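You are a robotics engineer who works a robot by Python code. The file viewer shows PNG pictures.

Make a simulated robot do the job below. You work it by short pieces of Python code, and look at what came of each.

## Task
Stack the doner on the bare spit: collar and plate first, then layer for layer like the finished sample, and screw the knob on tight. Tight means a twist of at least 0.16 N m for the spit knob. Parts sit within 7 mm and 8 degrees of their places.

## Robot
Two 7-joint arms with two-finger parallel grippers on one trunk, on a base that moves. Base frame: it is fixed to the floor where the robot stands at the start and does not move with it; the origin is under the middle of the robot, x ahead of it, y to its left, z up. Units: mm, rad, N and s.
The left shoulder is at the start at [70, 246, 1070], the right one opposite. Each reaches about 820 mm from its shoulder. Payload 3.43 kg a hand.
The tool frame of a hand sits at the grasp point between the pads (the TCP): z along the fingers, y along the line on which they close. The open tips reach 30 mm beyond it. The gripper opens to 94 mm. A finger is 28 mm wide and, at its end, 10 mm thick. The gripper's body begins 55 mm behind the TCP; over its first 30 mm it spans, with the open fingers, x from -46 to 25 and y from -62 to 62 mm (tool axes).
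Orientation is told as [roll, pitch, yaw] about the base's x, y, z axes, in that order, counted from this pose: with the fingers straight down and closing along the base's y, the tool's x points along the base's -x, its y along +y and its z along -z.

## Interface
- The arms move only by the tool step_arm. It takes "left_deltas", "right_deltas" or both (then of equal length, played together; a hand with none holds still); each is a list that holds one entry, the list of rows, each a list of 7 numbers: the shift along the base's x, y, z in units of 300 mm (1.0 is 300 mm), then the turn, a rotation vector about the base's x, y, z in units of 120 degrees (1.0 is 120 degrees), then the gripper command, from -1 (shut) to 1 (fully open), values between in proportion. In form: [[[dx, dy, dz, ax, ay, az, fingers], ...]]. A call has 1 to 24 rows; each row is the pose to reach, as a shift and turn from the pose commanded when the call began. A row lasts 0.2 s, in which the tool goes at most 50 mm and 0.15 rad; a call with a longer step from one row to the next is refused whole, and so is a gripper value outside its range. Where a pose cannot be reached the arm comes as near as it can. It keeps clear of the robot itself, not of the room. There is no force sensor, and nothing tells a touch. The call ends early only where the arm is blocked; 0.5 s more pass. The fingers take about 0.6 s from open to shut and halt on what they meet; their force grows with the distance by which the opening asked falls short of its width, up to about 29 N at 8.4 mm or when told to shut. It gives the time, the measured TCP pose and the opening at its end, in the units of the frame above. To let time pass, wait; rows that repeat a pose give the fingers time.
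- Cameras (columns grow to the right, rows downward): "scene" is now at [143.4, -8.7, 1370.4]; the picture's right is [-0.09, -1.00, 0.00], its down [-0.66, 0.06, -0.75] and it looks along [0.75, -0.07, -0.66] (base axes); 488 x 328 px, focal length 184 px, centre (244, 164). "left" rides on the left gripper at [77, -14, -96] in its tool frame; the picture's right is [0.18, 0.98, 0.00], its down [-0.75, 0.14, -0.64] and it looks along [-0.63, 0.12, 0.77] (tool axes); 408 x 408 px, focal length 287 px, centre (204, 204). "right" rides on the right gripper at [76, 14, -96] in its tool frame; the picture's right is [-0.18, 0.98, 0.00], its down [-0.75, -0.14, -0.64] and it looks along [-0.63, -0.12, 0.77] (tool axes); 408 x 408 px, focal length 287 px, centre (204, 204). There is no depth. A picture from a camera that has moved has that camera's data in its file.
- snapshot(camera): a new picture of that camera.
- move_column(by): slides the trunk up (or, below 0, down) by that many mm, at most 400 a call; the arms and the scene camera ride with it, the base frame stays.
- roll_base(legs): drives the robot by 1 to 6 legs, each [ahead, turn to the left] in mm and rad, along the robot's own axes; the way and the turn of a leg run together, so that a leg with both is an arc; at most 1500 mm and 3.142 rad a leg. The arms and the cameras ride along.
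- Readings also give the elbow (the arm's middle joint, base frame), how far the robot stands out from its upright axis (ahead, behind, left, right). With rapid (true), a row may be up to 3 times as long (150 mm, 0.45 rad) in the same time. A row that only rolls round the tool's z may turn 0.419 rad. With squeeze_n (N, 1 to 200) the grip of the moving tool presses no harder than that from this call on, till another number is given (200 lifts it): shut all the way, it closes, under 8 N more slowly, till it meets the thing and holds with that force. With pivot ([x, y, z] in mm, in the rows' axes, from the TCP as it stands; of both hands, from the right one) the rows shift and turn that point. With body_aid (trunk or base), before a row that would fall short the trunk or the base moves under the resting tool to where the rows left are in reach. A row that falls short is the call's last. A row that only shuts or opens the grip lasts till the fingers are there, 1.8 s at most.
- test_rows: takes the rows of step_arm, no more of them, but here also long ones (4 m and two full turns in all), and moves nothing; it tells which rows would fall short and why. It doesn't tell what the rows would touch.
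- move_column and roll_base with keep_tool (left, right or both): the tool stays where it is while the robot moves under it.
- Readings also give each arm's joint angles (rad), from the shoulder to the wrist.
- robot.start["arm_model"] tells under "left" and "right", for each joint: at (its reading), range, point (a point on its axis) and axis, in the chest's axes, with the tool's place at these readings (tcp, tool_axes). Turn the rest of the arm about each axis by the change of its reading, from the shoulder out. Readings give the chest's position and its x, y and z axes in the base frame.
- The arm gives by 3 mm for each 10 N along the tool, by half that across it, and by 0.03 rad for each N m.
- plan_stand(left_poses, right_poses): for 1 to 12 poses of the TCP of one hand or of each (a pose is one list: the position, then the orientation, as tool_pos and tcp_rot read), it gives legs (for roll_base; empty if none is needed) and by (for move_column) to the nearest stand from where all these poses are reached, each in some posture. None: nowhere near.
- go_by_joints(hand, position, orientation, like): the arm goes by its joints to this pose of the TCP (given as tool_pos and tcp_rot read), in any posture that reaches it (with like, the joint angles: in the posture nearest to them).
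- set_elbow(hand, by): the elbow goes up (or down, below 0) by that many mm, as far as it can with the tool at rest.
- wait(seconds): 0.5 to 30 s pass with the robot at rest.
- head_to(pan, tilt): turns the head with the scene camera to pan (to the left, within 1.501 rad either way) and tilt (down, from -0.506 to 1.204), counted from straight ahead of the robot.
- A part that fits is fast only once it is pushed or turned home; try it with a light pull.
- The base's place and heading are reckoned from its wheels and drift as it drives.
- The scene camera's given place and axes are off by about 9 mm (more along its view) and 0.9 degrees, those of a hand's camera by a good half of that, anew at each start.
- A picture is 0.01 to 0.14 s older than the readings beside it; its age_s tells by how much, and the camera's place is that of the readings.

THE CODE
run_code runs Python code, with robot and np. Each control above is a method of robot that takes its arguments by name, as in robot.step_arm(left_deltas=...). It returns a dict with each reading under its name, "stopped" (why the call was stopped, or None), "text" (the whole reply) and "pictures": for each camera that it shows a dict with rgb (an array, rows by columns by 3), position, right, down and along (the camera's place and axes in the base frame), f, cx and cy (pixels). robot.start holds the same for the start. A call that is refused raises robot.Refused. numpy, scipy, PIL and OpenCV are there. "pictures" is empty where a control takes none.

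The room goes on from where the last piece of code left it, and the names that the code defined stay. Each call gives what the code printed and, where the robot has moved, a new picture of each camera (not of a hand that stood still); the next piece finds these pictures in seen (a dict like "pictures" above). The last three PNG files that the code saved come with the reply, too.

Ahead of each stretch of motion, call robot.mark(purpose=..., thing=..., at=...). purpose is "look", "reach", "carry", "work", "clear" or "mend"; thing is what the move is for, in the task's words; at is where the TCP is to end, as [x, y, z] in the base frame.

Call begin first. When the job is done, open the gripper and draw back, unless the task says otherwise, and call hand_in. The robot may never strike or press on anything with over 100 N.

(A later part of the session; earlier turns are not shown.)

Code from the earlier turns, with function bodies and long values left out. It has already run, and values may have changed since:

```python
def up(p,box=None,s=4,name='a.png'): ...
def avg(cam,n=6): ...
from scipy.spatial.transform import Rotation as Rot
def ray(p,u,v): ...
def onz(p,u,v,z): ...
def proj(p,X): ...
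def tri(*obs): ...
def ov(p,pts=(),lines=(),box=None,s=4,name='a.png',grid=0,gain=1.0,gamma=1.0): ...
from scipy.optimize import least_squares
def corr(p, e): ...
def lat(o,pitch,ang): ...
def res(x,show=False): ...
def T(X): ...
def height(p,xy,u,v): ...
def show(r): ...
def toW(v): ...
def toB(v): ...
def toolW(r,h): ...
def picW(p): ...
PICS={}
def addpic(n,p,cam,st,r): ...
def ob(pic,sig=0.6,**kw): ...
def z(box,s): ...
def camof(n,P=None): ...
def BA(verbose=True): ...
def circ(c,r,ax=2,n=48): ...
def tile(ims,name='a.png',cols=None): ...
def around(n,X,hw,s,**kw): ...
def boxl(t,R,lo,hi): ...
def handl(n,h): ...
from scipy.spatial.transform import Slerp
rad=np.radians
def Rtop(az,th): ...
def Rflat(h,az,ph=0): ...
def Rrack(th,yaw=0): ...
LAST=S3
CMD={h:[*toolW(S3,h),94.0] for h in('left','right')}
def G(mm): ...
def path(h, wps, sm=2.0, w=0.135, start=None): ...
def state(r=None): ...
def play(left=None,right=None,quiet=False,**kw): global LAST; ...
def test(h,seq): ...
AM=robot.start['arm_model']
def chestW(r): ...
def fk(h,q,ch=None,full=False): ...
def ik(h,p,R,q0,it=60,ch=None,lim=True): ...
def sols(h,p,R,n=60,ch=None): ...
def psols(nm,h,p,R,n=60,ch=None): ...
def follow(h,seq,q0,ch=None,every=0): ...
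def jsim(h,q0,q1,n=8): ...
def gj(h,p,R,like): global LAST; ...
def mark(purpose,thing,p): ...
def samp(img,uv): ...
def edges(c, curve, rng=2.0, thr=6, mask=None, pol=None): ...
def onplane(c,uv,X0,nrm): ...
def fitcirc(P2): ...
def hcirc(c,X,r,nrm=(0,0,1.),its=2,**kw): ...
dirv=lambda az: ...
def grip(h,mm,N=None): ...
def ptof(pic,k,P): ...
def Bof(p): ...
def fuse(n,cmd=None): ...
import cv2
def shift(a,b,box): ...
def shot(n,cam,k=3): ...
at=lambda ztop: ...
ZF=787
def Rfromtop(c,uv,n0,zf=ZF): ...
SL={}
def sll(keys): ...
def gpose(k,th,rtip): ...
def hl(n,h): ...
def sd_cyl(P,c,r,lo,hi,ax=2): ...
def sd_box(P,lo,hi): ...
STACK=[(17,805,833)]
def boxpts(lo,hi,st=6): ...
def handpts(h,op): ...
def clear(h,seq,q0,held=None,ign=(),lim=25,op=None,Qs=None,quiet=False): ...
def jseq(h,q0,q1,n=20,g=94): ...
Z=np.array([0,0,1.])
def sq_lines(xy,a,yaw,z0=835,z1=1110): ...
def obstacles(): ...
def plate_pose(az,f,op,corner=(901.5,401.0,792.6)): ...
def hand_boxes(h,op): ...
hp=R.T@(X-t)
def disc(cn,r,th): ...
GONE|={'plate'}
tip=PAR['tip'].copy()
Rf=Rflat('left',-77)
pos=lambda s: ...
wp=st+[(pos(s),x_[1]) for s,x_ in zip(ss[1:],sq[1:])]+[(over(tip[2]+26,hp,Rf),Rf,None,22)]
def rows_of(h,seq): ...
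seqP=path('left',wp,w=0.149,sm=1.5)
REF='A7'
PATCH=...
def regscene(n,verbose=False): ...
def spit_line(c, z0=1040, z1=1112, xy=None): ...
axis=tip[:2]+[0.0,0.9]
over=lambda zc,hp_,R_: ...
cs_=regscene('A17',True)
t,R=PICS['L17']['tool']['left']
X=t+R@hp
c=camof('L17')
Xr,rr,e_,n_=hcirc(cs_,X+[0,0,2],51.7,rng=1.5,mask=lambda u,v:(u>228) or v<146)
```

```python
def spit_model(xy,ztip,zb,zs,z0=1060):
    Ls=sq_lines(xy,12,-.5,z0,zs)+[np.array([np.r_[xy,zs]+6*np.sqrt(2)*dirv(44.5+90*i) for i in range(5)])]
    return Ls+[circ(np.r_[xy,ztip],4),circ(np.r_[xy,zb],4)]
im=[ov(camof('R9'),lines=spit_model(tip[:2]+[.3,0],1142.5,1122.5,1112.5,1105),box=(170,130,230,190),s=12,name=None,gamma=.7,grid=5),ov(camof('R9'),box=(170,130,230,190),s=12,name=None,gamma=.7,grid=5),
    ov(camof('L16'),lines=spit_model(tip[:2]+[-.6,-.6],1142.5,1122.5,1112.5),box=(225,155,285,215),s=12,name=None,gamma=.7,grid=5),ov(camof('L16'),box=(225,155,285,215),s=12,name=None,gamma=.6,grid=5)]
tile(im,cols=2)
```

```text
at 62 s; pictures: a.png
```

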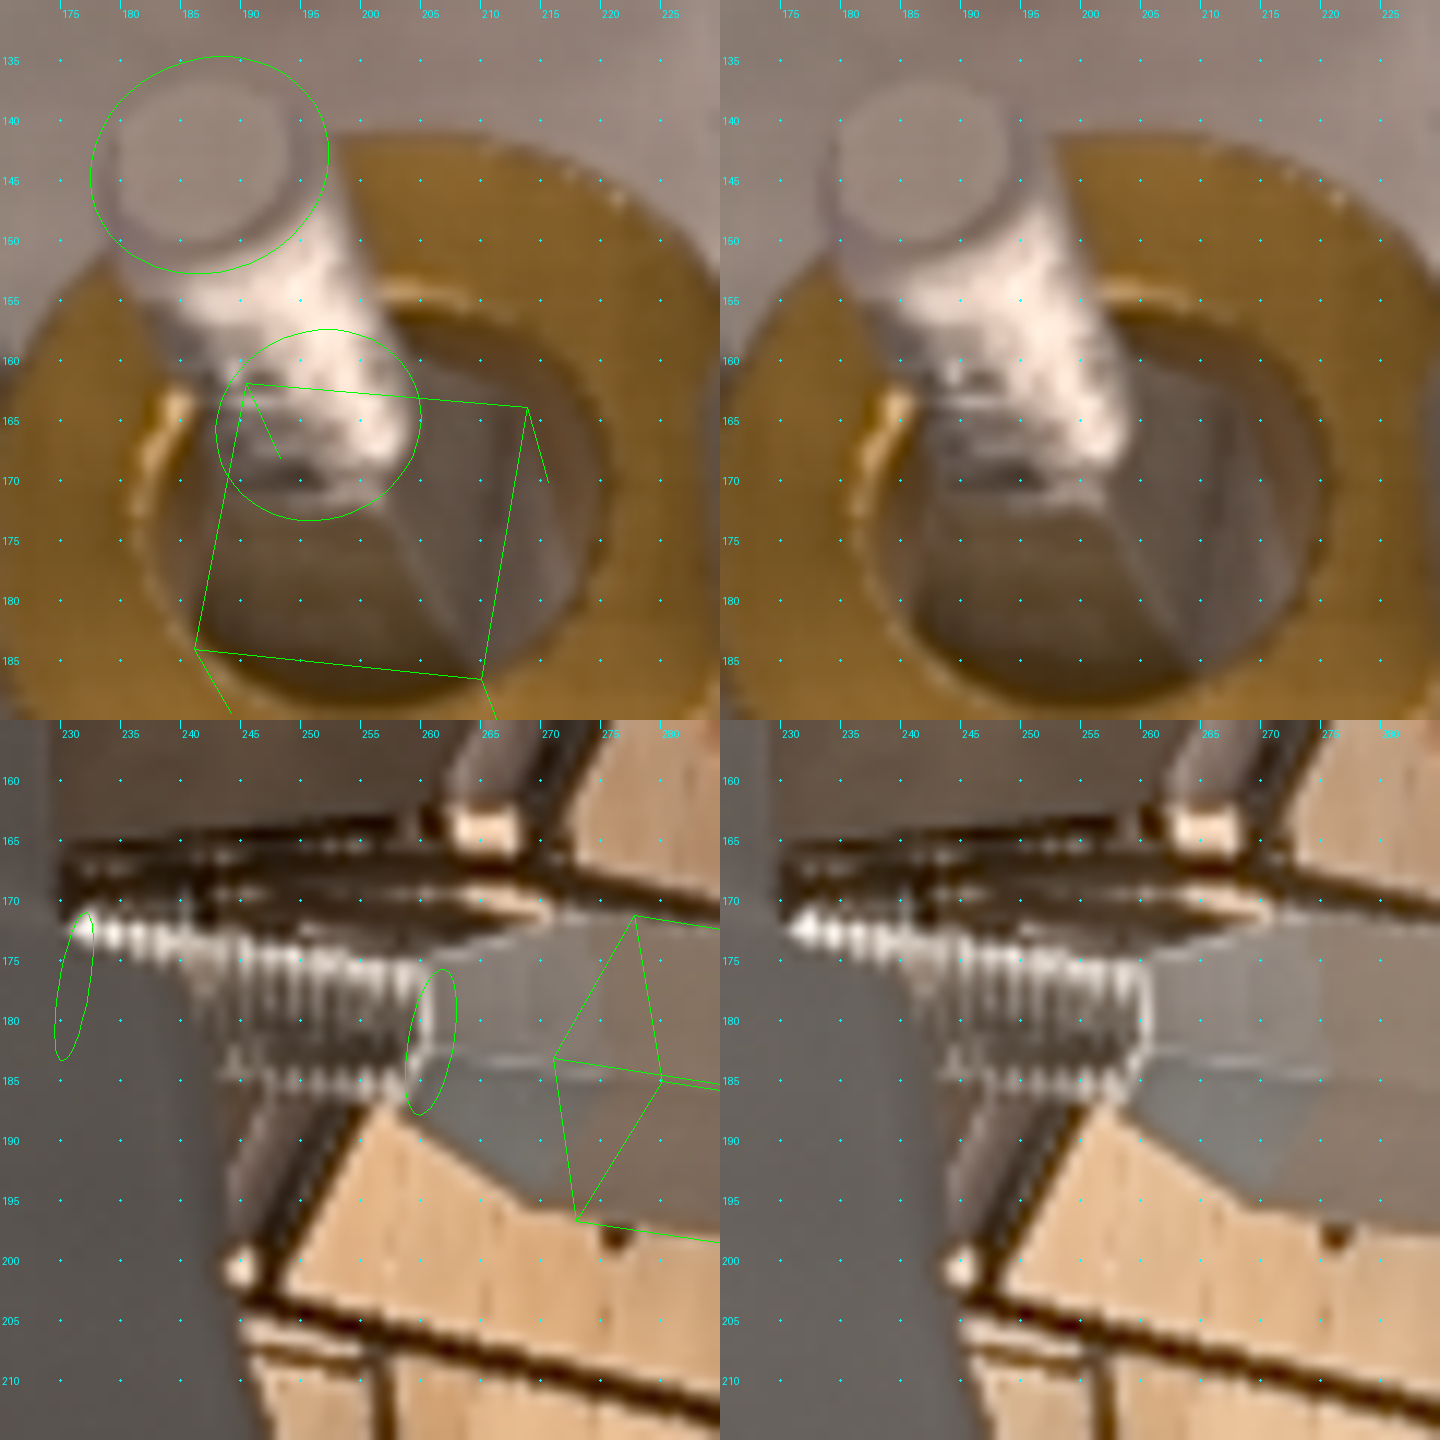

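```python
axis=tip[:2]+[-1.4,0.7]
r=play(left=path('left',[(over(tip[2]-16,hp,Rf),None,None,3),(over(tip[2]-42,hp,Rf),None,None,6)]))
shot('L18','left',4);shot('A18','scene',6)
cs_=regscene('A18'); t,R=PICS['L18']['tool']['left']; X=t+R@hp; c=camof('L18'); print(t,X-tip)
print('spit by hand',spit_line(c,1000,1060)); print('spit by scene',spit_line(cs_,930,1020))
Xr,rr,e_,n_=hcirc(cs_,X+[0,0,0],51.7,rng=1.5,mask=lambda u,v:(u>228 and v>156) or (v<158 and not 230<u<239)); print('rim',Xr-tip,rr,e_,n_)
tile([around(cs_,X,30,11.6,pts=[tip],gamma=1.2,grid=5),ov(c,[tip,X],[circ(X+[0,0,2],51.7),circ(X-[0,0,2],51.7),circ(tip,4)],box=(110,70,290,250),s=3.85,name=None,gamma=.7,grid=10)])
```

```text
left tcp [ 597.8  297.4 1100.5] err [ 0.1 -0.4 -0. ] [0.001, 0.001, 0.0] open 3.6 q [2.159, 1.204, 0.78, 2.3, 0.824, -0.534, -0.611] elbow [ 357.6  734.5 1202.4]
  right tcp [ 750.5 -186.4  936.8] err [-0.5  1.5  0.2] [0.0, 0.006, -0.001] open 22.1 q [2.077, 1.513, 0.785, 1.979, -2.159, -0.709, 1.108] elbow [ 304.6 -313.6 1152.7]
  t 63.6 chest z 1151.3
[ 597.8  297.4 1100.8] [ -1.4   0.4 -41.8]
spit by hand (np.float64(-0.5758562220095774), np.float64(-0.04570792892310327), array([ 0.7,  0.7, -0. ]))
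spit by scene (np.float64(0.22459963291522447), np.float64(-1.136679981930616), array([-0.1,  1. ,  0. ]))
rim [ -0.5  -1.1 -41.8] 52.117795685895864 0.4270183902265643 43
at 64 s; pictures: scene, left, a.png
```

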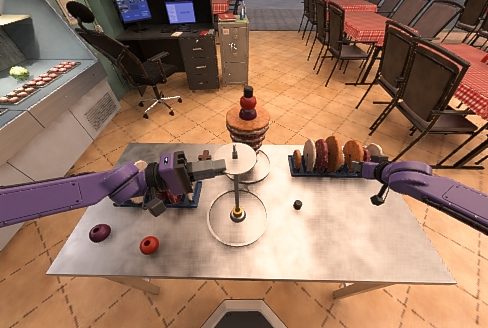

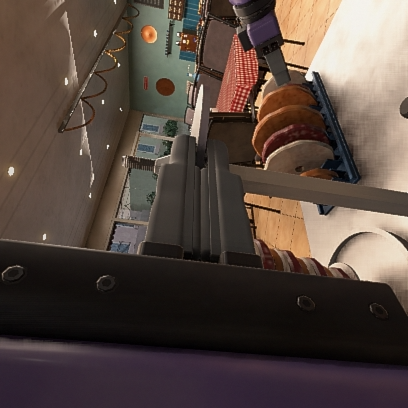

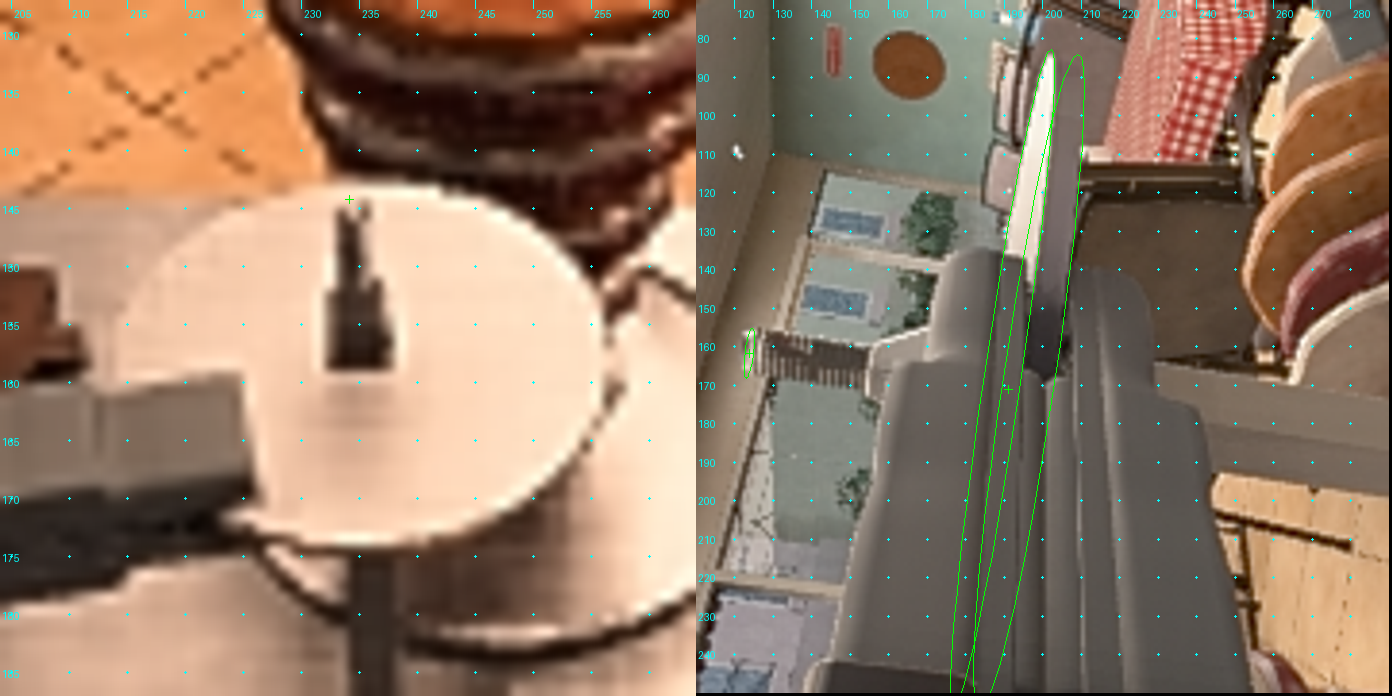

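```python
CH=chestW(LAST); Rf3=Rflat('left',-77,3)
seq=path('left',[(over(930,hp,Rf),None,None,28),(over(880,hp,Rf3),Rf3,None,20),(over(855,hp,Rf3),None,None,10)])
clear('left',seq,LAST['left_joint angles'],lim=30,op=4); clear('left',[(seq[-1][0],Rf3,50)],LAST['left_joint angles'],lim=30)
mark('carry','plate',seq[-1][0])
r=play(left=seq)
shot('L19','left',3);shot('A19','scene',4)
t,R=PICS['L19']['tool']['left']; X=t+R@hp; c=camof('L19')
ov(c,[X],[circ(hp+[0,s_,0],51.7,1)@R.T+t for s_ in(-2,2)]+[circ(np.r_[tip[:2],832.5],17)],box=(130,50,350,270),s=4.5,name='a.png',gamma=.7,grid=10)
ov(camof('A19'),box=(120,150,280,270),s=7,name='b.png')
```

```text
left 13 rows; IK fails [] | near: tomato-wrist 14@12, stack-tip 16@12, tray-body 17@12, spit-tip 18@12, tomato-forearm 21@12
   q end [1.42, 0.91, 0.86, 1.88, 1.05, -0.83, -1.13] q6 range -0.83 -0.54 q5 0.83 1.05 q7 -1.13 -0.64 q4max 2.29 max dq 0.1
left 1 rows; IK fails [] | near: stack-tip 12@0, tomato-wrist 14@0, hub-tip 15@0, tray-body 17@0, spit-tip 17@0, tomato-forearm 21@0, tray-finger 23@0, tray-tip 27@0
   q end [1.42, 0.91, 0.86, 1.88, 1.05, -0.83, -1.13] q6 range -0.83 -0.83 q5 1.05 1.05 q7 -1.13 -1.13 q4max 1.88 max dq 0
  left tcp [597.4 298.  857.2] err [-0.4  0.3 -0.7] [-0.0, -0.001, 0.001] open 3.6 q [1.408, 0.923, 0.871, 1.878, 1.037, -0.82, -1.131] elbow [ 431.7  685.7 1101.1]
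  right tcp [ 750.5 -186.5  936.8] err [-0.5  1.4  0.2] [0.0, 0.006, -0.001] open 22.1 q [2.077, 1.513, 0.785, 1.979, -2.159, -0.709, 1.108] elbow [ 304.6 -313.6 1152.7]
  t 66.6 chest z 1151.3
at 67 s; pictures: scene, left, a.png, b.png
```

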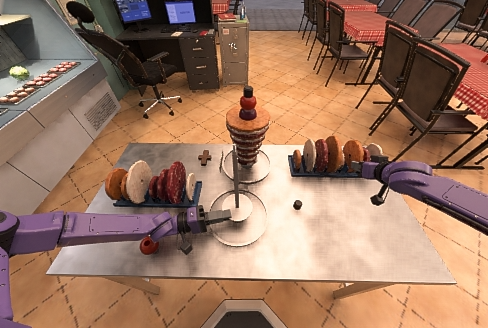

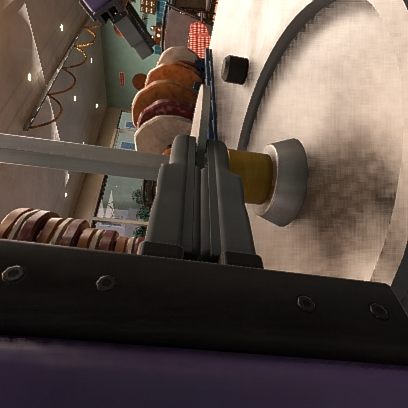

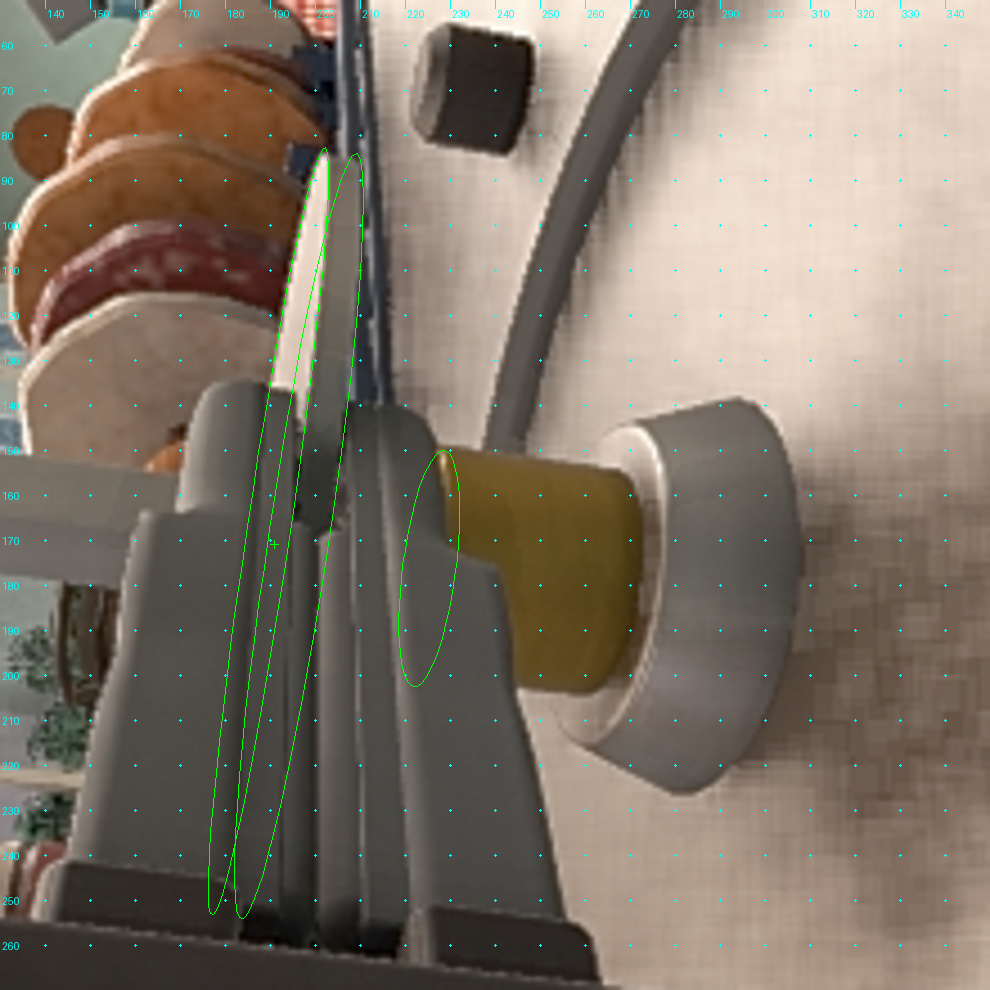

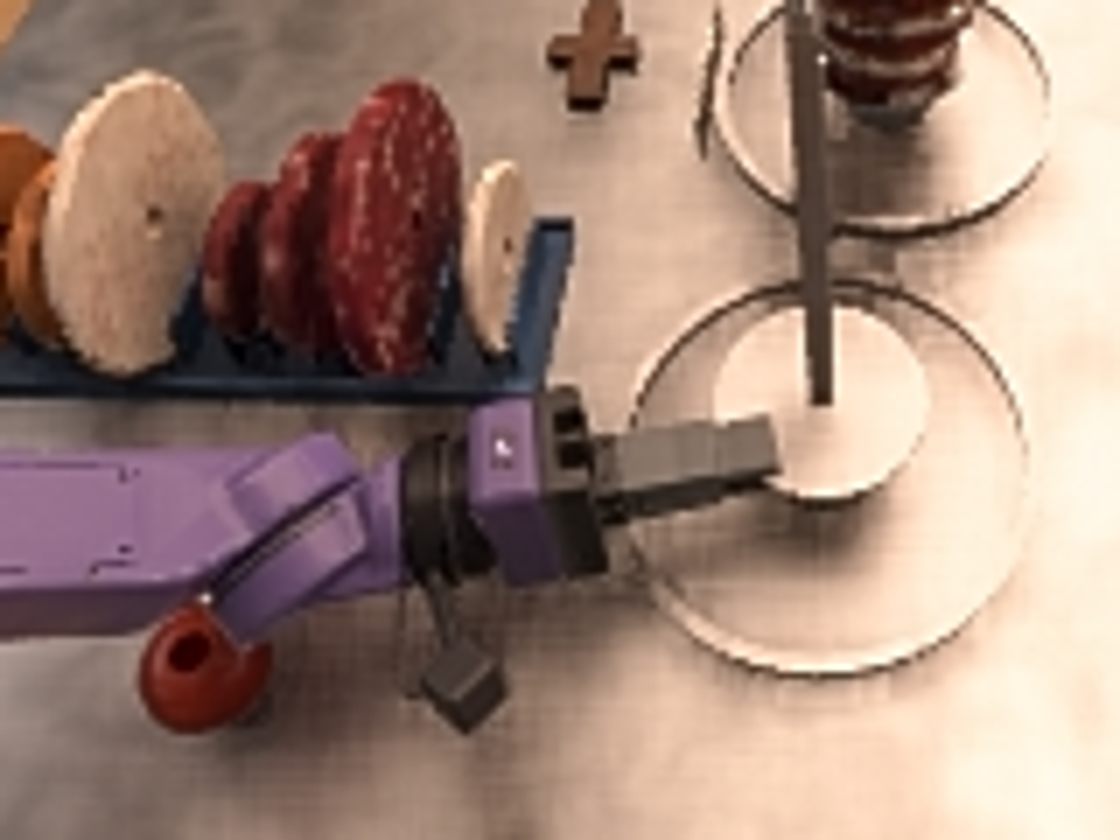

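```python
import inspect
src_clear=None
def clear(h,seq,q0,held=None,ign=(),lim=25,op=None,Qs=None,quiet=False):
    O={k:f for k,f in obstacles().items() if k not in ign}; q=np.array(q0,float); best={}; Q=[]; bad=[]
    for i,(p,R,g) in enumerate(seq):
        if Qs is not None: q=Qs[i]
        else:
            q,ok=ik(h,p,R,q)
            if not ok: bad.append(i)
        Q.append(q.copy()); pts=fk(h,q,None,True)[2]
        P,N=handpts(h,g if op is None else op); P=P@R.T+p; rr=np.zeros(len(P))
        fa=np.linspace(pts[5],pts[3],12); ua=np.linspace(pts[3],pts[1],8)
        P=np.vstack([P,fa,ua]);N=np.r_[N,['wrist']+['forearm']*11+['upper']*8];rr=np.r_[rr,58,[46]*10,62,[60]*8]
        if held is not None: P=np.vstack([P,held@R.T+p]);N=np.r_[N,['held']*len(held)];rr=np.r_[rr,np.zeros(len(held))]
        for k,f in O.items():
            d=f(P)-rr
            for nm in set(N[d<lim]):
                m=d[N==nm].min()
                if m<best.get((k,nm),(99,))[0]: best[(k,nm)]=(m,i)
    Q=np.array(Q); clear.best=best; clear.bad=bad
    if not quiet:
        print(h,len(seq),'rows; IK fails',bad,'| near:',', '.join('%s-%s %.0f@%d'%(k[0],k[1],*v) for k,v in sorted(best.items(),key=lambda a:a[1][0])))
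        print('   q end',Q[-1].round(2).tolist(),'q6',Q[:,5].min().round(2),Q[:,5].max().round(2),'q5',Q[:,4].min().round(2),Q[:,4].max().round(2),'q7',Q[:,6].min().round(2),Q[:,6].max().round(2),'q4max',Q[:,3].max().round(2),'max dq',np.abs(np.diff(Q,axis=0)).max().round(2) if len(Q)>1 else 0)
    return Q
STACK.append((52,832.5,836.5))
def mid(Ra,Rb,s): return Slerp([0,1],Rot.from_matrix([Ra,Rb]))(s).as_matrix()
p0,R0_,_=CMD['left']; p0=p0.copy()
pp,Rr=gpose('L4',48,135); Rb=Rflat('left',-77,14)
for bias in(0,15,25):
    Rm=Rot.from_euler('y',rad(bias)).as_matrix()@mid(Rb,Rr,.5)
    wL=[(p0-14*dirv(-77),Rflat('left',-77,8),52,8),(p0-34*dirv(-77)+[0,0,2],Rb,52,10),(p0-55*dirv(-77)+[0,0,70],Rflat('left',-75,22),45,35),((590,470,1010),Rm,35),(pp+[-10,-15,35],mid(Rm,Rr,.9),30),(pp,Rr,30,25)]
    seq=path('left',wL,start=(p0,R0_,52)); Q=clear('left',seq,LAST['left_joint angles'],lim=22); print(Q[::3].round(2))
```

```text
left 19 rows; IK fails [9, 10, 11, 12, 13, 14, 15, 16, 17, 18] | near: stack-tip 1@0, stack-finger 4@0, tomato-wrist 5@0, hub-tip 15@0, tray-body 18@0, spit-tip 19@0
   q end [2.63, 0.0, -0.39, 2.51, 2.81, -0.94, -2.58] q6 -0.94 -0.33 q5 0.45 2.81 q7 -2.58 -0.66 q4max 2.51 max dq 0.63
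[[ 1.4  0.9  0.9  1.9  1.  -0.8 -1.1]
 [ 1.6  1.   0.7  2.   0.9 -0.7 -1.1]
 [ 2.2  1.1  0.3  2.2  0.6 -0.4 -0.8]
 [ 3.   0.9 -0.2  2.4  0.5 -0.3 -0.7]
 [ 3.   0.2 -0.4  2.5  1.8 -0.7 -1.6]
 [ 2.9  0.  -0.4  2.5  2.5 -0.7 -2.4]
 [ 2.6  0.  -0.4  2.5  2.8 -0.9 -2.6]]
left 20 rows; IK fails [10, 11, 12, 13, 14, 15, 16, 17, 18, 19] | near: stack-tip 1@0, stack-finger 4@0, tomato-wrist 5@0, hub-tip 15@0, tray-body 18@0, spit-tip 19@0
   q end [2.63, 0.0, -0.39, 2.51, 2.81, -0.94, -2.58] q6 -0.94 -0.43 q5 0.48 2.81 q7 -2.58 -0.42 q4max 2.51 max dq 0.42
[[ 1.4  0.9  0.9  1.9  1.  -0.8 -1.1]
 [ 1.6  1.   0.8  2.   0.9 -0.7 -1.1]
 [ 2.2  1.1  0.4  2.2  0.6 -0.5 -0.8]
 [ 2.9  0.8 -0.2  2.3  0.5 -0.5 -0.4]
 [ 3.   0.2 -0.3  2.4  1.2 -0.6 -1.1]
 [ 3.   0.1 -0.4  2.5  2.1 -0.5 -2.2]
 [ 2.7 -0.  -0.4  2.5  2.8 -0.9 -2.6]]
left 20 rows; IK fails [10, 11, 12, 13, 14, 15, 16, 17, 18, 19] | near: stack-tip 1@0, stack-finger 4@0, tomato-wrist 5@0, hub-tip 15@0, tray-body 18@0, spit-tip 19@0
   q end [2.63, -0.0, -0.39, 2.51, 2.81, -0.94, -2.58] q6 -0.94 -0.32 q5 0.5 2.81 q7 -2.58 -0.19 q4max 2.51 max dq 0.59
[[ 1.4  0.9  0.9  1.9  1.  -0.8 -1.1]
 [ 1.6  1.   0.7  2.   0.9 -0.7 -1.1]
 [ 2.3  1.1  0.3  2.2  0.6 -0.5 -0.7]
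 [ 2.9  0.7 -0.1  2.3  0.5 -0.7 -0.2]
 [ 3.   0.3 -0.3  2.4  0.8 -0.5 -0.7]
 [ 3.   0.1 -0.4  2.5  2.  -0.4 -2.1]
 [ 2.7 -0.  -0.4  2.5  2.8 -0.9 -2.6]]
at 67 s; pictures: none, as the robot has not moved
```

```python
def Rdir(h,az,dn,Ra):
    # orientation nearest to Ra whose fingers point at az, dn degrees below level
    z_=np.array([np.cos(rad(dn))*np.cos(rad(az)),np.cos(rad(dn))*np.sin(rad(az)),-np.sin(rad(dn))])
    return Rot.align_vectors([z_],[Ra[:,2]])[0].as_matrix()@Ra
bywrist=lambda w,R:np.array(w,float)+190*R[:,2]
pg,Rr=gpose('L4',46,24.5); print(pg,pg-190*Rr[:,2])
for dn in(45,55):
    Rm=Rdir('left',-42,dn,mid(Rb,Rr,.5)); R1=Rflat('left',-75,26)
    wL=[(p0-14*dirv(-77),Rflat('left',-77,8),54,8),(p0-34*dirv(-77)+[0,0,2],Rb,54,10),(bywrist((560,520,1020),R1),R1,45,40),(bywrist((575,545,1170),Rm),Rm,35),(pg+[0,0,135],Rr,30),(pg+[0,0,90],Rr,30,25)]
    seq=path('left',wL,start=(p0,R0_,54)); Q=clear('left',seq,LAST['left_joint angles'],lim=22); print(Q[::3].round(2))
    s2=path('left',[(pg,)],start=seq[-1]); Q2=clear('left',s2,Q[-1],lim=15,ign=('L4',))
```

```text
[684.5 565.3 868.4] [ 547.8  566.5 1000.3]
left 20 rows; IK fails [] | near: stack-tip 2@0, stack-finger 5@0, tomato-wrist 5@0, hub-tip 14@0, L5-finger 15@19, L5-tip 15@19, tray-body 18@0, spit-tip 19@0, tray-finger 21@1
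   q end [2.76, 0.6, -0.14, 2.26, 0.05, 0.43, -0.88] q6 -0.81 0.43 q5 0.05 1.03 q7 -1.12 -0.51 q4max 2.28 max dq 0.29
[[ 1.4  0.9  0.9  1.9  1.  -0.8 -1.1]
 [ 1.6  1.   0.8  2.   0.9 -0.7 -1.1]
 [ 2.2  1.   0.4  2.2  0.6 -0.4 -0.7]
 [ 2.7  0.8  0.1  2.2  0.5 -0.3 -0.5]
 [ 2.9  0.6 -0.1  2.2  0.5 -0.2 -0.6]
 [ 2.9  0.5 -0.1  2.3  0.2  0.1 -0.8]
 [ 2.8  0.6 -0.1  2.3  0.1  0.4 -0.9]]
left 4 rows; IK fails [] | near: L5-body 4@3, L3-finger 7@3, L5-finger 10@3, L3-tip 12@3
   q end [2.4, 0.76, -0.01, 2.15, -0.17, 0.63, -0.93] q6 0.46 0.63 q5 -0.17 0.02 q7 -0.93 -0.89 q4max 2.25 max dq 0.14
left 20 rows; IK fails [] | near: stack-tip 2@0, stack-finger 5@0, tomato-wrist 5@0, hub-tip 14@0, L5-finger 15@19, L5-tip 15@19, tray-body 18@0, spit-tip 19@0, tray-finger 21@1
   q end [2.75, 0.58, -0.15, 2.26, 0.02, 0.42, -0.83] q6 -0.81 0.42 q5 0.02 1.03 q7 -1.12 -0.41 q4max 2.28 max dq 0.29
[[ 1.4  0.9  0.9  1.9  1.  -0.8 -1.1]
 [ 1.6  1.   0.7  2.   0.9 -0.7 -1.1]
 [ 2.2  1.   0.4  2.2  0.6 -0.4 -0.7]
 [ 2.7  0.7  0.   2.2  0.5 -0.4 -0.5]
 [ 2.9  0.4 -0.1  2.2  0.5 -0.3 -0.4]
 [ 2.9  0.4 -0.2  2.3  0.2  0.1 -0.7]
 [ 2.8  0.6 -0.1  2.3  0.   0.4 -0.8]]
left 4 rows; IK fails [] | near: L5-body 4@3, L3-finger 7@3, L5-finger 10@3, L3-tip 12@3
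   q end [2.4, 0.73, -0.02, 2.15, -0.2, 0.63, -0.89] q6 0.46 0.63 q5 -0.2 -0.01 q7 -0.89 -0.84 q4max 2.25 max dq 0.13
at 67 s; pictures: none, as the robot has not moved
```

```python
def testseq(h,seq,extra=()):
    k=max(1,int(np.ceil(len(seq)/(23-len(extra))))); r=robot.test_rows(**{h+'_deltas':[rows_of(h,list(seq[k-1:-1:k])+[seq[-1]]+list(extra))]}); print('test:',r['text']); return 'every row is in reach' in r['text']
if testseq('left',seq,[(pg,Rr,30)]):
    mark('clear','plate',p0-34*dirv(-77))
    play(left=[(p0,R0_,g) for g in(10,20,31,43,54)],squeeze_n=200)
    shot('L20','left',2)
    c=camof('L20'); X=np.r_[tip[:2],836.5]
    ov(c,[X],[circ(X-[0,0,s_],52) for s_ in(0,4)],box=(130,50,350,270),s=4,name='a.png',gamma=.7,grid=10)
```

```text
test: every row is in reach
  left tcp [597.9 297.9 858.4] err [0.2 0.2 0.5] [0.004, -0.002, 0.002] open 54.1 q [1.412, 0.923, 0.869, 1.881, 1.035, -0.815, -1.129] elbow [ 430.   690.5 1104.6]
  right tcp [ 750.3 -186.5  936.9] err [-0.7  1.4  0.3] [0.001, 0.001, 0.001] open 22.1 q [2.077, 1.513, 0.785, 1.979, -2.161, -0.709, 1.108] elbow [ 304.6 -313.6 1152.7]
  t 68.8 chest z 1151.3
at 69 s; pictures: scene, left, a.png
```

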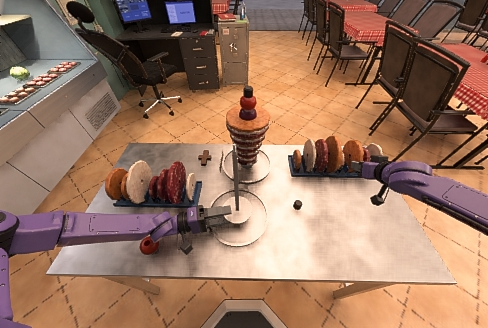

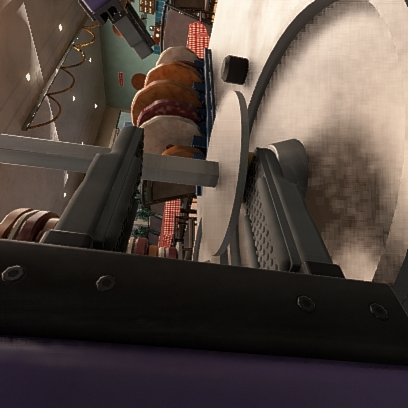

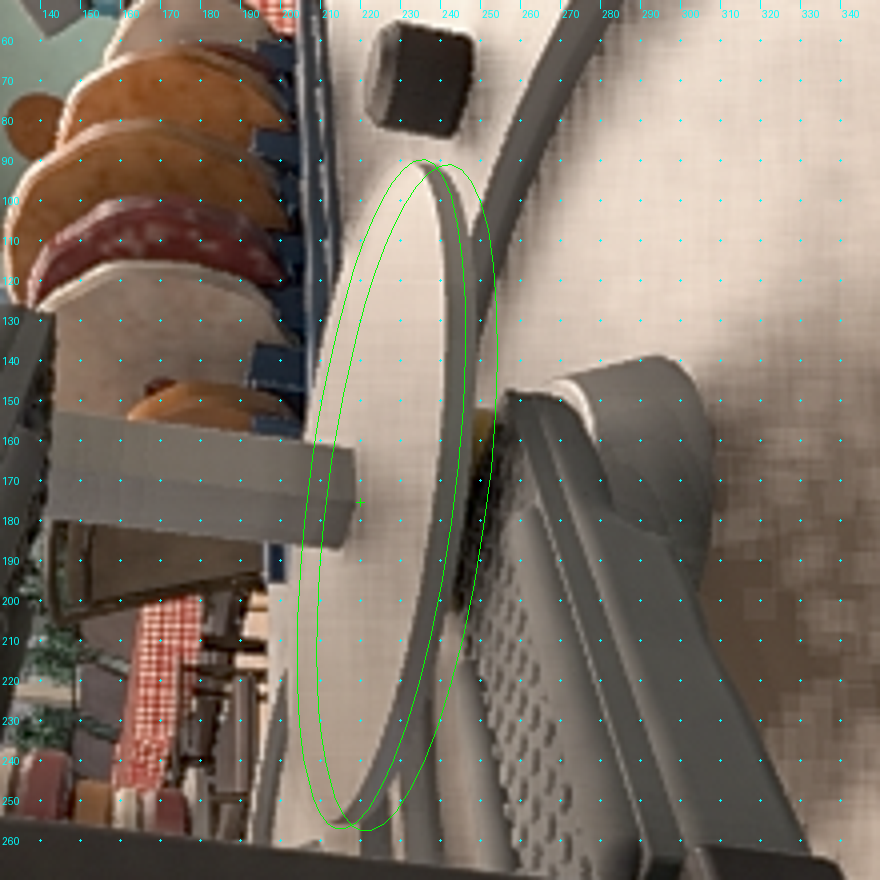

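```python
wL[0]=(p0-14*dirv(-77)-[0,0,1.5],Rflat('left',-77,8),56,8)
seq=path('left',wL)
mark('reach','smallest red slice',pg)
r=play(left=seq)
shot('L21','left',3);shot('A21','scene',4)
ov(camof('L21'),lines=sll(['L3','L4','L5']),box=(0,0,408,290),s=3,name='a.png',grid=20,gamma=.75)
ov(camof('A21'),box=(80,130,280,270),s=6,name='b.png')
```

```text
left tcp [683.7 566.9 958.4] err [-0.8  1.5  0. ] [-0.002, -0.002, 0.003] open 29.9 q [2.765, 0.6, -0.147, 2.264, 0.058, 0.422, -0.89] elbow [ 358.8  639.6 1358.2]
  right tcp [ 750.4 -186.5  936.7] err [-0.6  1.4  0.1] [0.001, 0.003, 0.0] open 22.1 q [2.08, 1.513, 0.785, 1.979, -2.154, -0.712, 1.107] elbow [ 306.8 -310.8 1151.2]
  t 73.4 chest z 1149.2
at 73 s; pictures: scene, left, a.png, b.png
```

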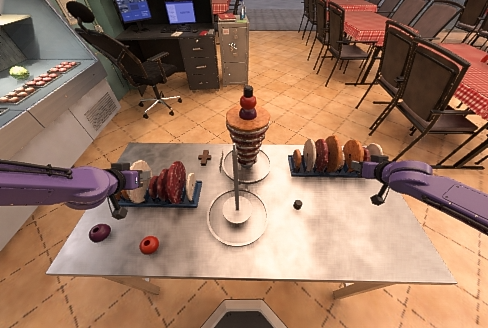

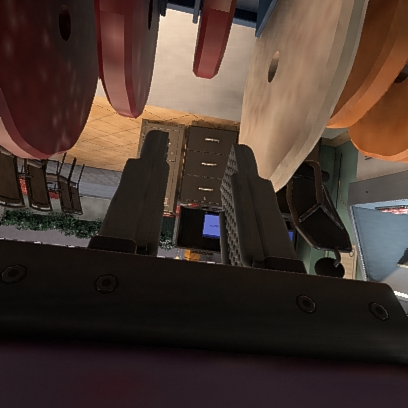

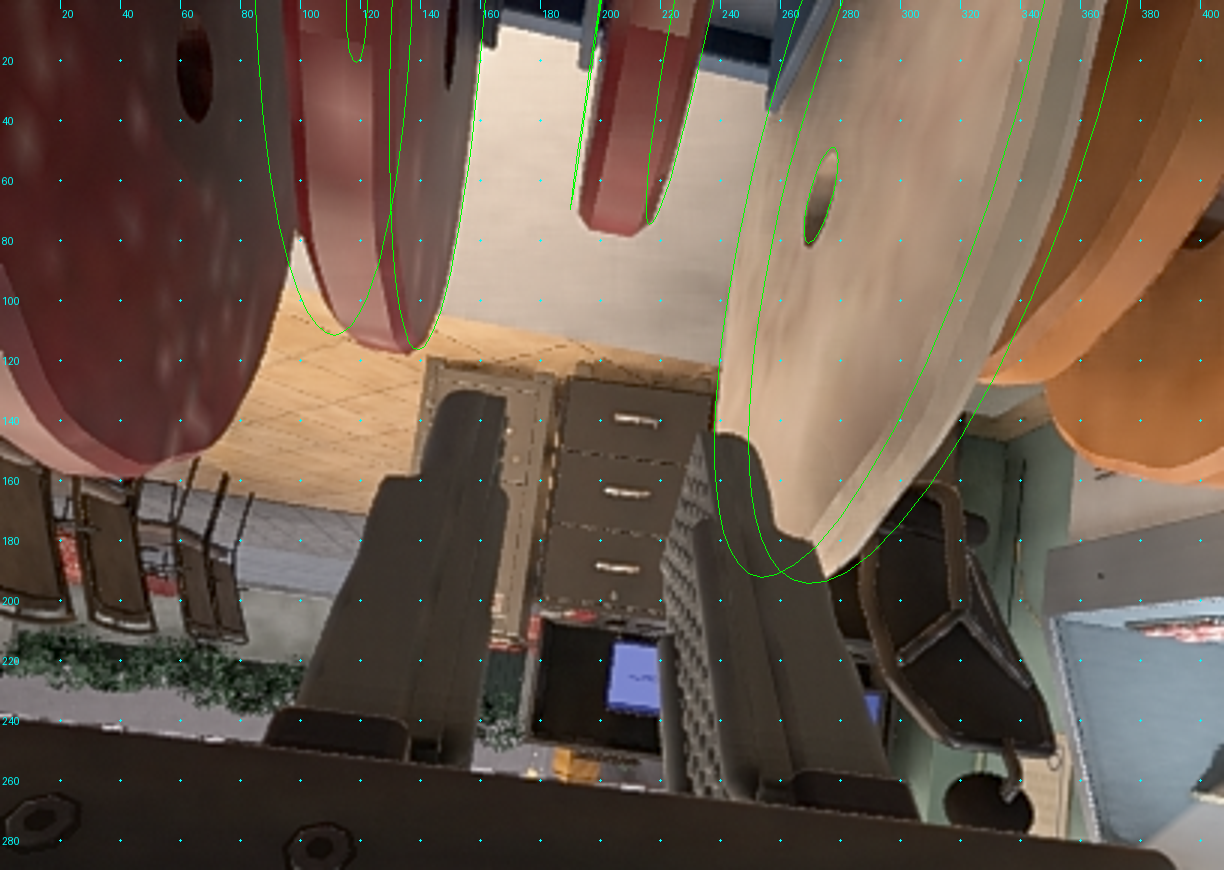

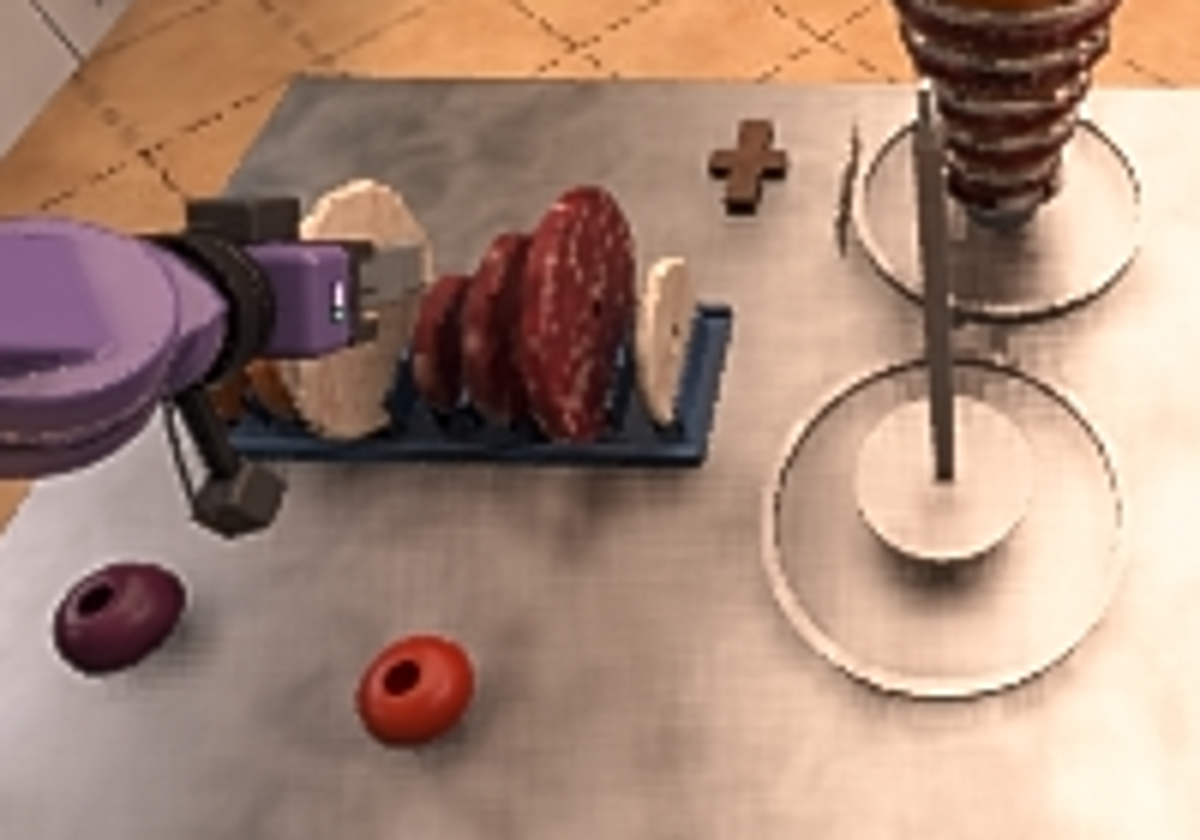

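```python
STACK[-1]=(52,833,837.5)
pg,Rr=gpose('L4',46,23); pg=pg+[0,-0.5,0]
mark('reach','smallest red slice',pg)
seq=path('left',[(pg+[-2,0,25],None,30,28),(pg,None,30,12)]); clear('left',seq,LAST['left_joint angles'],lim=12,ign=('L4',))
r=play(left=seq)
r=grip('left',0,20)
shot('L22','left',3)
ov(camof('L22'),lines=sll(['L3','L4','L5']),box=(60,0,408,290),s=3.5,name='a.png',grid=20,gamma=.7)
```

```text
left 7 rows; IK fails [] | near: L5-body 2@6, L3-finger 6@4, L5-finger 10@1, L3-tip 11@4
   q end [2.39, 0.76, -0.0, 2.15, -0.17, 0.64, -0.94] q6 0.45 0.64 q5 -0.17 0.04 q7 -0.94 -0.9 q4max 2.26 max dq 0.09
  left tcp [685.1 565.9 867.8] err [-0.4  1.   0.5] [-0.002, -0.002, 0.003] open 29.9 q [2.403, 0.766, -0.007, 2.152, -0.169, 0.634, -0.939] elbow [ 403.1  673.3 1287.7]
  right tcp [ 750.5 -186.4  936.7] err [-0.5  1.5  0.1] [0.001, 0.003, 0.0] open 22.1 q [2.08, 1.513, 0.785, 1.979, -2.155, -0.71, 1.107] elbow [ 306.8 -310.8 1151.2]
  t 75.1 chest z 1149.5
  left tcp [684.  566.3 866. ] err [-1.6  1.4 -1.3] [-0.002, -0.002, 0.003] open 15.4 q [2.402, 0.766, -0.007, 2.152, -0.171, 0.635, -0.939] elbow [ 403.1  673.3 1287.7]
  right tcp [ 750.4 -186.4  936.9] err [-0.6  1.5  0.3] [0.002, 0.002, 0.003] open 22.1 q [2.08, 1.513, 0.785, 1.979, -2.155, -0.71, 1.107] elbow [ 306.8 -310.8 1151.2]
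  t 76.4 chest z 1149.6
at 76 s; pictures: scene, left, a.png
```

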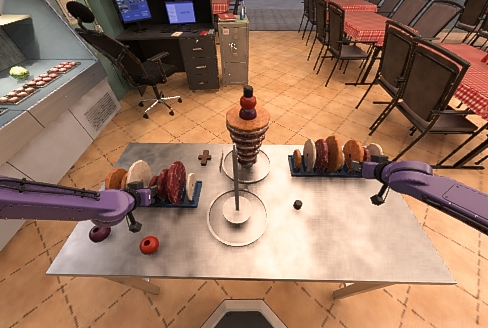

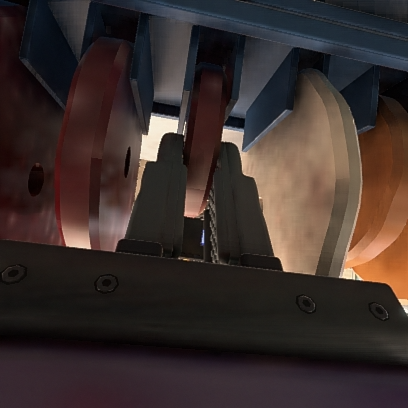

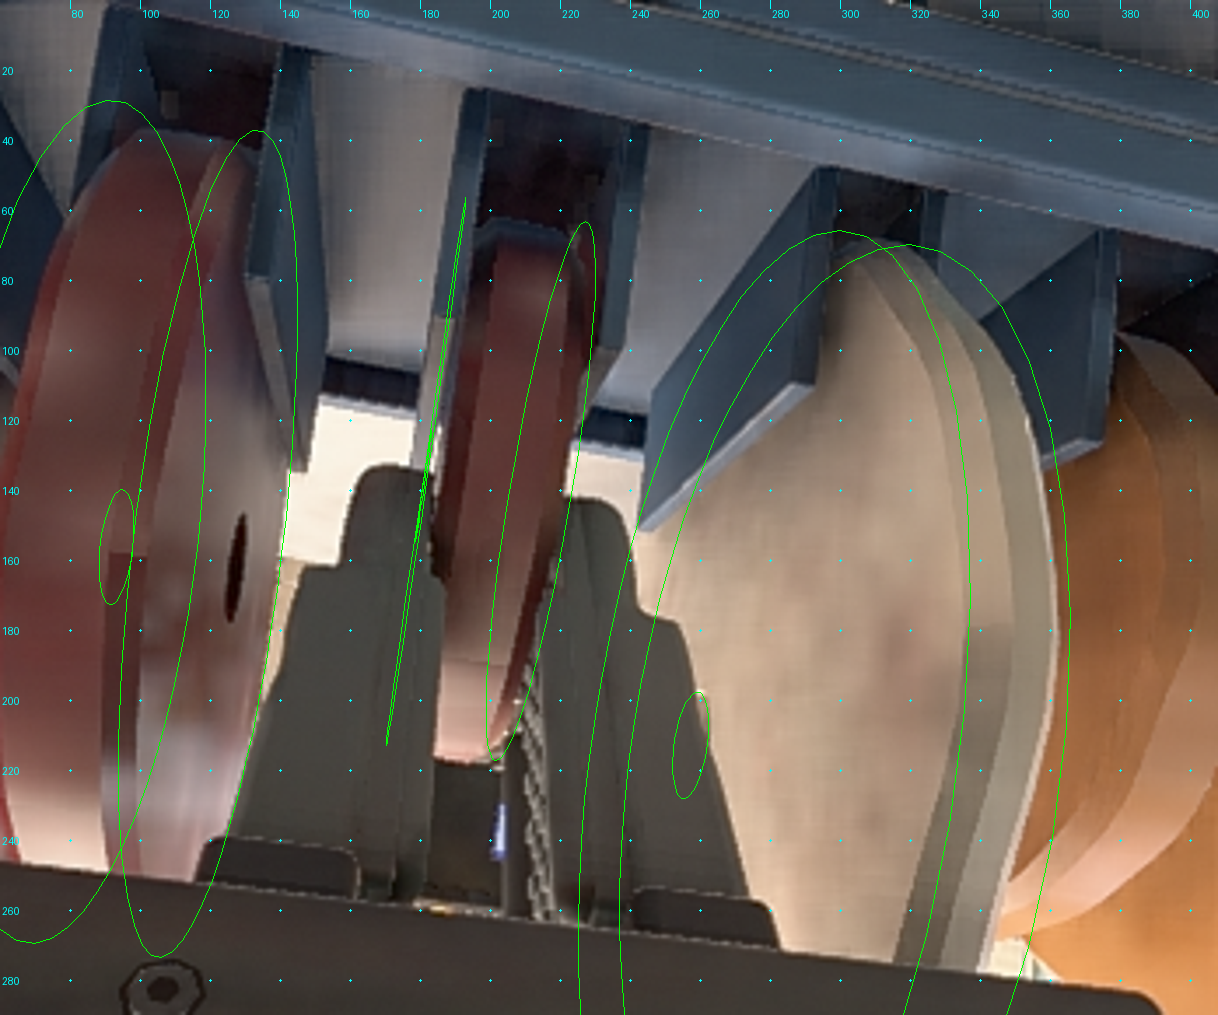

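```python
AX={'left':tip[:2]+[-1.0,0.3],'right':tip[:2]+[0.,0.]}
def carry_seq(h,k,Rf,hp_,zc,dn=50,quiet=False):
    p0,Rr,_=CMD[h]; d=SL[k]; s=1 if h=='left' else -1
    tops=[SL[j]['c'][2]+SL[j]['R'] for j in SL if j not in GONE and j!=k and j[0]==k[0] and s*(SL[j]['c'][1]-d['c'][1])<50]
    up_=max(tops+[830])+22-ZF
    pf=np.r_[AX[h],zc]-Rf@hp_; azf=np.degrees(np.arctan2(Rf[1,2],Rf[0,2]))
    Rm=Rdir(h,azf*.55,dn,mid(Rr,Rf,.5)); w1=p0+[0,0,up_]-190*Rr[:,2]; wf=pf-190*Rf[:,2]
    wm=(w1+wf)/2; wm[2]=max(w1[2],wf[2])+35
    R2=Rdir(h,azf*.9,14,mid(Rr,Rf,.88))
    wp=[(p0+[0,0,30],None,None,22),(p0+[0,0,up_],),(bywrist(wm+[15,s*20,0],Rm),Rm),(bywrist(wf+[5,s*38,50],R2),R2),(pf,Rf,None,25)]
    return path(h,wp,w=.145)
k='L4'; t,R=PICS['L22']['tool']['left']; hpk=R.T@(SL[k]['c']-t); hpk[1]=0; print(hpk); SL[k]['th']=17; GONE.add(k); CH=chestW(LAST)
seq=carry_seq('left',k,Rf,hpk,tip[2]+26)
Q=clear('left',seq,LAST['left_joint angles'],held=disc(hpk,44,17),lim=22,op=16,ign=('rackL',)); print(Q[::3].round(2))
low=(seq[-1][0]-[0,0,300],Rf,0); Q2=clear('left',path('left',[low],start=seq[-1]),Q[-1],op=16)
testseq('left',seq,[low])
```

```text
[-0.7  0.  53.4]
left 19 rows; IK fails [5, 6, 7, 8, 9, 10, 11, 12, 13, 14, 15] | near: spit-held 4@15, L5-body 6@0, table-held 13@0, L3-finger 13@0, spit-tip 17@18, L5-finger 17@0, L3-tip 18@0
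   q end [2.86, 0.28, 0.07, 2.23, 1.98, -1.45, -0.54] q6 -1.45 0.63 q5 -0.15 1.98 q7 -0.94 -0.47 q4max 2.28 max dq 0.2
[[ 2.4  0.8 -0.   2.2 -0.1  0.6 -0.9]
 [ 2.8  0.6 -0.1  2.3  0.1  0.4 -0.9]
 [ 3.   0.3 -0.2  2.3  0.5 -0.1 -0.7]
 [ 3.   0.2 -0.1  2.2  1.  -0.6 -0.6]
 [ 3.   0.1 -0.2  2.2  1.5 -1.1 -0.6]
 [ 3.   0.2 -0.1  2.2  1.9 -1.4 -0.5]
 [ 2.9  0.3  0.1  2.2  2.  -1.4 -0.5]]
left 9 rows; IK fails [] | near: stack-finger 8@8, L2-wrist 9@8, stack-tip 13@8, tomato-wrist 14@8, spit-tip 15@0, L2-flange 23@8, tray-body 25@8
   q end [1.84, 0.24, 0.14, 1.81, 2.07, -1.65, -1.05] q6 -1.65 -1.46 q5 1.99 2.07 q7 -1.05 -0.57 q4max 2.23 max dq 0.15
test: every row is in reach
at 76 s; pictures: scene
```

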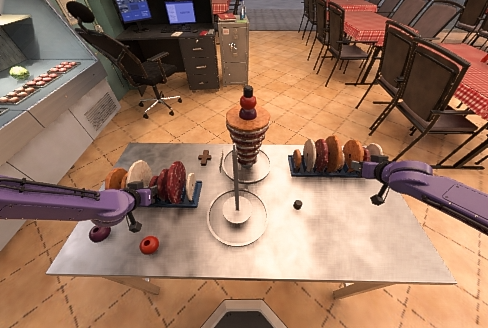

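```python
def ik(h,p,R,q0,it=80,ch=None,lim=True):
    q=np.array(q0,float); lo,hi=np.array(AM[h]['range']).T; lo=lo+.03;hi=hi-.03
    for k in range(it):
        pp,Rr,pts,axs=fk(h,q,ch,True)
        e=np.r_[(p-pp)/300,Rot.from_matrix(R@Rr.T).as_rotvec()]
        if np.abs(e).max()<2e-4: return q,True
        J=np.r_[np.cross(axs,pp-pts).T/300,axs.T]
        for j in range(3):
            dq=J.T@np.linalg.solve(J@J.T+1e-3*np.eye(6),e); blk=((q>=hi)&(dq>0))|((q<=lo)&(dq<0))
            if not blk.any(): break
            J[:,blk]=0
        q=np.clip(q+dq*min(1,0.3/np.abs(dq).max()),lo,hi)
    return q,False
def carry_seq(h,k,Rf,hp_,zc,dn=35,up_=None,wmo=(10,20,0)):
    p0,Rr,_=CMD[h]; d=SL[k]; s=1 if h=='left' else -1
    if up_ is None:
        tops=[SL[j]['c'][2]+SL[j]['R'] for j in SL if j not in GONE and j!=k and j[0]==k[0] and -50<s*(SL[j]['c'][1]-d['c'][1])<50]
        up_=max(tops+[830])+5-ZF
    pf=np.r_[AX[h],zc]-Rf@hp_; azf=np.degrees(np.arctan2(Rf[1,2],Rf[0,2]))
    Rm=Rdir(h,azf*.5,dn,mid(Rr,Rf,.5)); w1=p0+[0,0,up_]-190*Rr[:,2]; wf=pf-190*Rf[:,2]
    wm=(w1+wf)/2; wm[2]=max(w1[2],wf[2])
    R2=Rdir(h,azf*.85,6,mid(Rr,Rf,.85))
    wp=[(p0+[0,0,30],None,None,22),(p0+[0,0,up_],),(bywrist(wm+np.array(wmo)*[1,s,1],Rm),Rm),(bywrist(wf+[0,s*30,35],R2),R2),(pf,Rf,None,25)]
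    return path(h,wp,w=.145)
for dn in(22,32):
    seq=carry_seq('left',k,Rf,hpk,tip[2]+28,dn=dn,up_=135)
    Q=clear('left',seq,LAST['left_joint angles'],held=disc(hpk,44,17),lim=30,op=16,ign=('rackL',)); print(Q[::3].round(2))
low=(seq[-1][0]-[0,0,305],Rf,0); Q2=clear('left',path('left',[low],start=seq[-1]),Q[-1],op=16)
testseq('left',seq,[low])
```

```text
left 19 rows; IK fails [] | near: L5-body 6@0, table-held 13@0, L3-finger 13@0, L5-finger 17@0, spit-tip 18@18, L3-tip 18@0, spit-held 18@15, L3-held 19@4, L2-held 20@6, L5-tip 23@0
   q end [2.87, 0.01, -0.03, 2.23, -1.97, 1.77, 1.66] q6 0.18 1.77 q5 -1.97 0.19 q7 -0.94 1.68 q4max 2.28 max dq 1.0
[[ 2.4  0.8 -0.   2.2 -0.1  0.6 -0.9]
 [ 2.8  0.6 -0.1  2.3  0.1  0.4 -0.9]
 [ 2.9  0.4 -0.2  2.3 -1.2  0.3  0.8]
 [ 2.9  0.4 -0.1  2.2 -1.6  0.6  1.2]
 [ 2.9  0.1 -0.2  2.2 -1.8  1.2  1.6]
 [ 2.9 -0.1 -0.1  2.2 -1.9  1.7  1.7]
 [ 2.9  0.  -0.   2.2 -2.   1.8  1.7]]
left 19 rows; IK fails [] | near: L5-body 6@0, L2-held 9@6, table-held 13@0, L3-finger 13@0, L5-finger 17@0, spit-tip 18@18, spit-held 18@15, L3-tip 18@0, L3-held 18@4, L5-tip 23@0
   q end [2.87, 0.01, -0.03, 2.23, -1.97, 1.76, 1.66] q6 0.16 1.76 q5 -1.97 0.19 q7 -0.94 1.68 q4max 2.28 max dq 1.4
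[[ 2.4  0.8 -0.   2.2 -0.1  0.6 -0.9]
 [ 2.8  0.6 -0.1  2.3  0.1  0.4 -0.9]
 [ 2.9  0.4 -0.1  2.3 -1.1  0.2  0.7]
 [ 2.9  0.5 -0.1  2.2 -1.8  0.4  1.5]
 [ 2.9  0.1 -0.2  2.2 -1.9  1.2  1.6]
 [ 2.9 -0.1 -0.1  2.2 -1.9  1.7  1.7]
 [ 2.9  0.  -0.   2.2 -2.   1.8  1.7]]
left 9 rows; IK fails [] | near: stack-finger 5@8, L2-wrist 9@8, stack-tip 10@8, tomato-wrist 12@8, spit-tip 15@0, tray-body 22@8, L2-flange 22@8
   q end [1.84, 0.16, 0.08, 1.8, -2.04, 1.74, 1.06] q6 1.73 1.76 q5 -2.04 -1.97 q7 1.06 1.62 q4max 2.23 max dq 0.15
test: every row is in reach
at 76 s; pictures: scene
```

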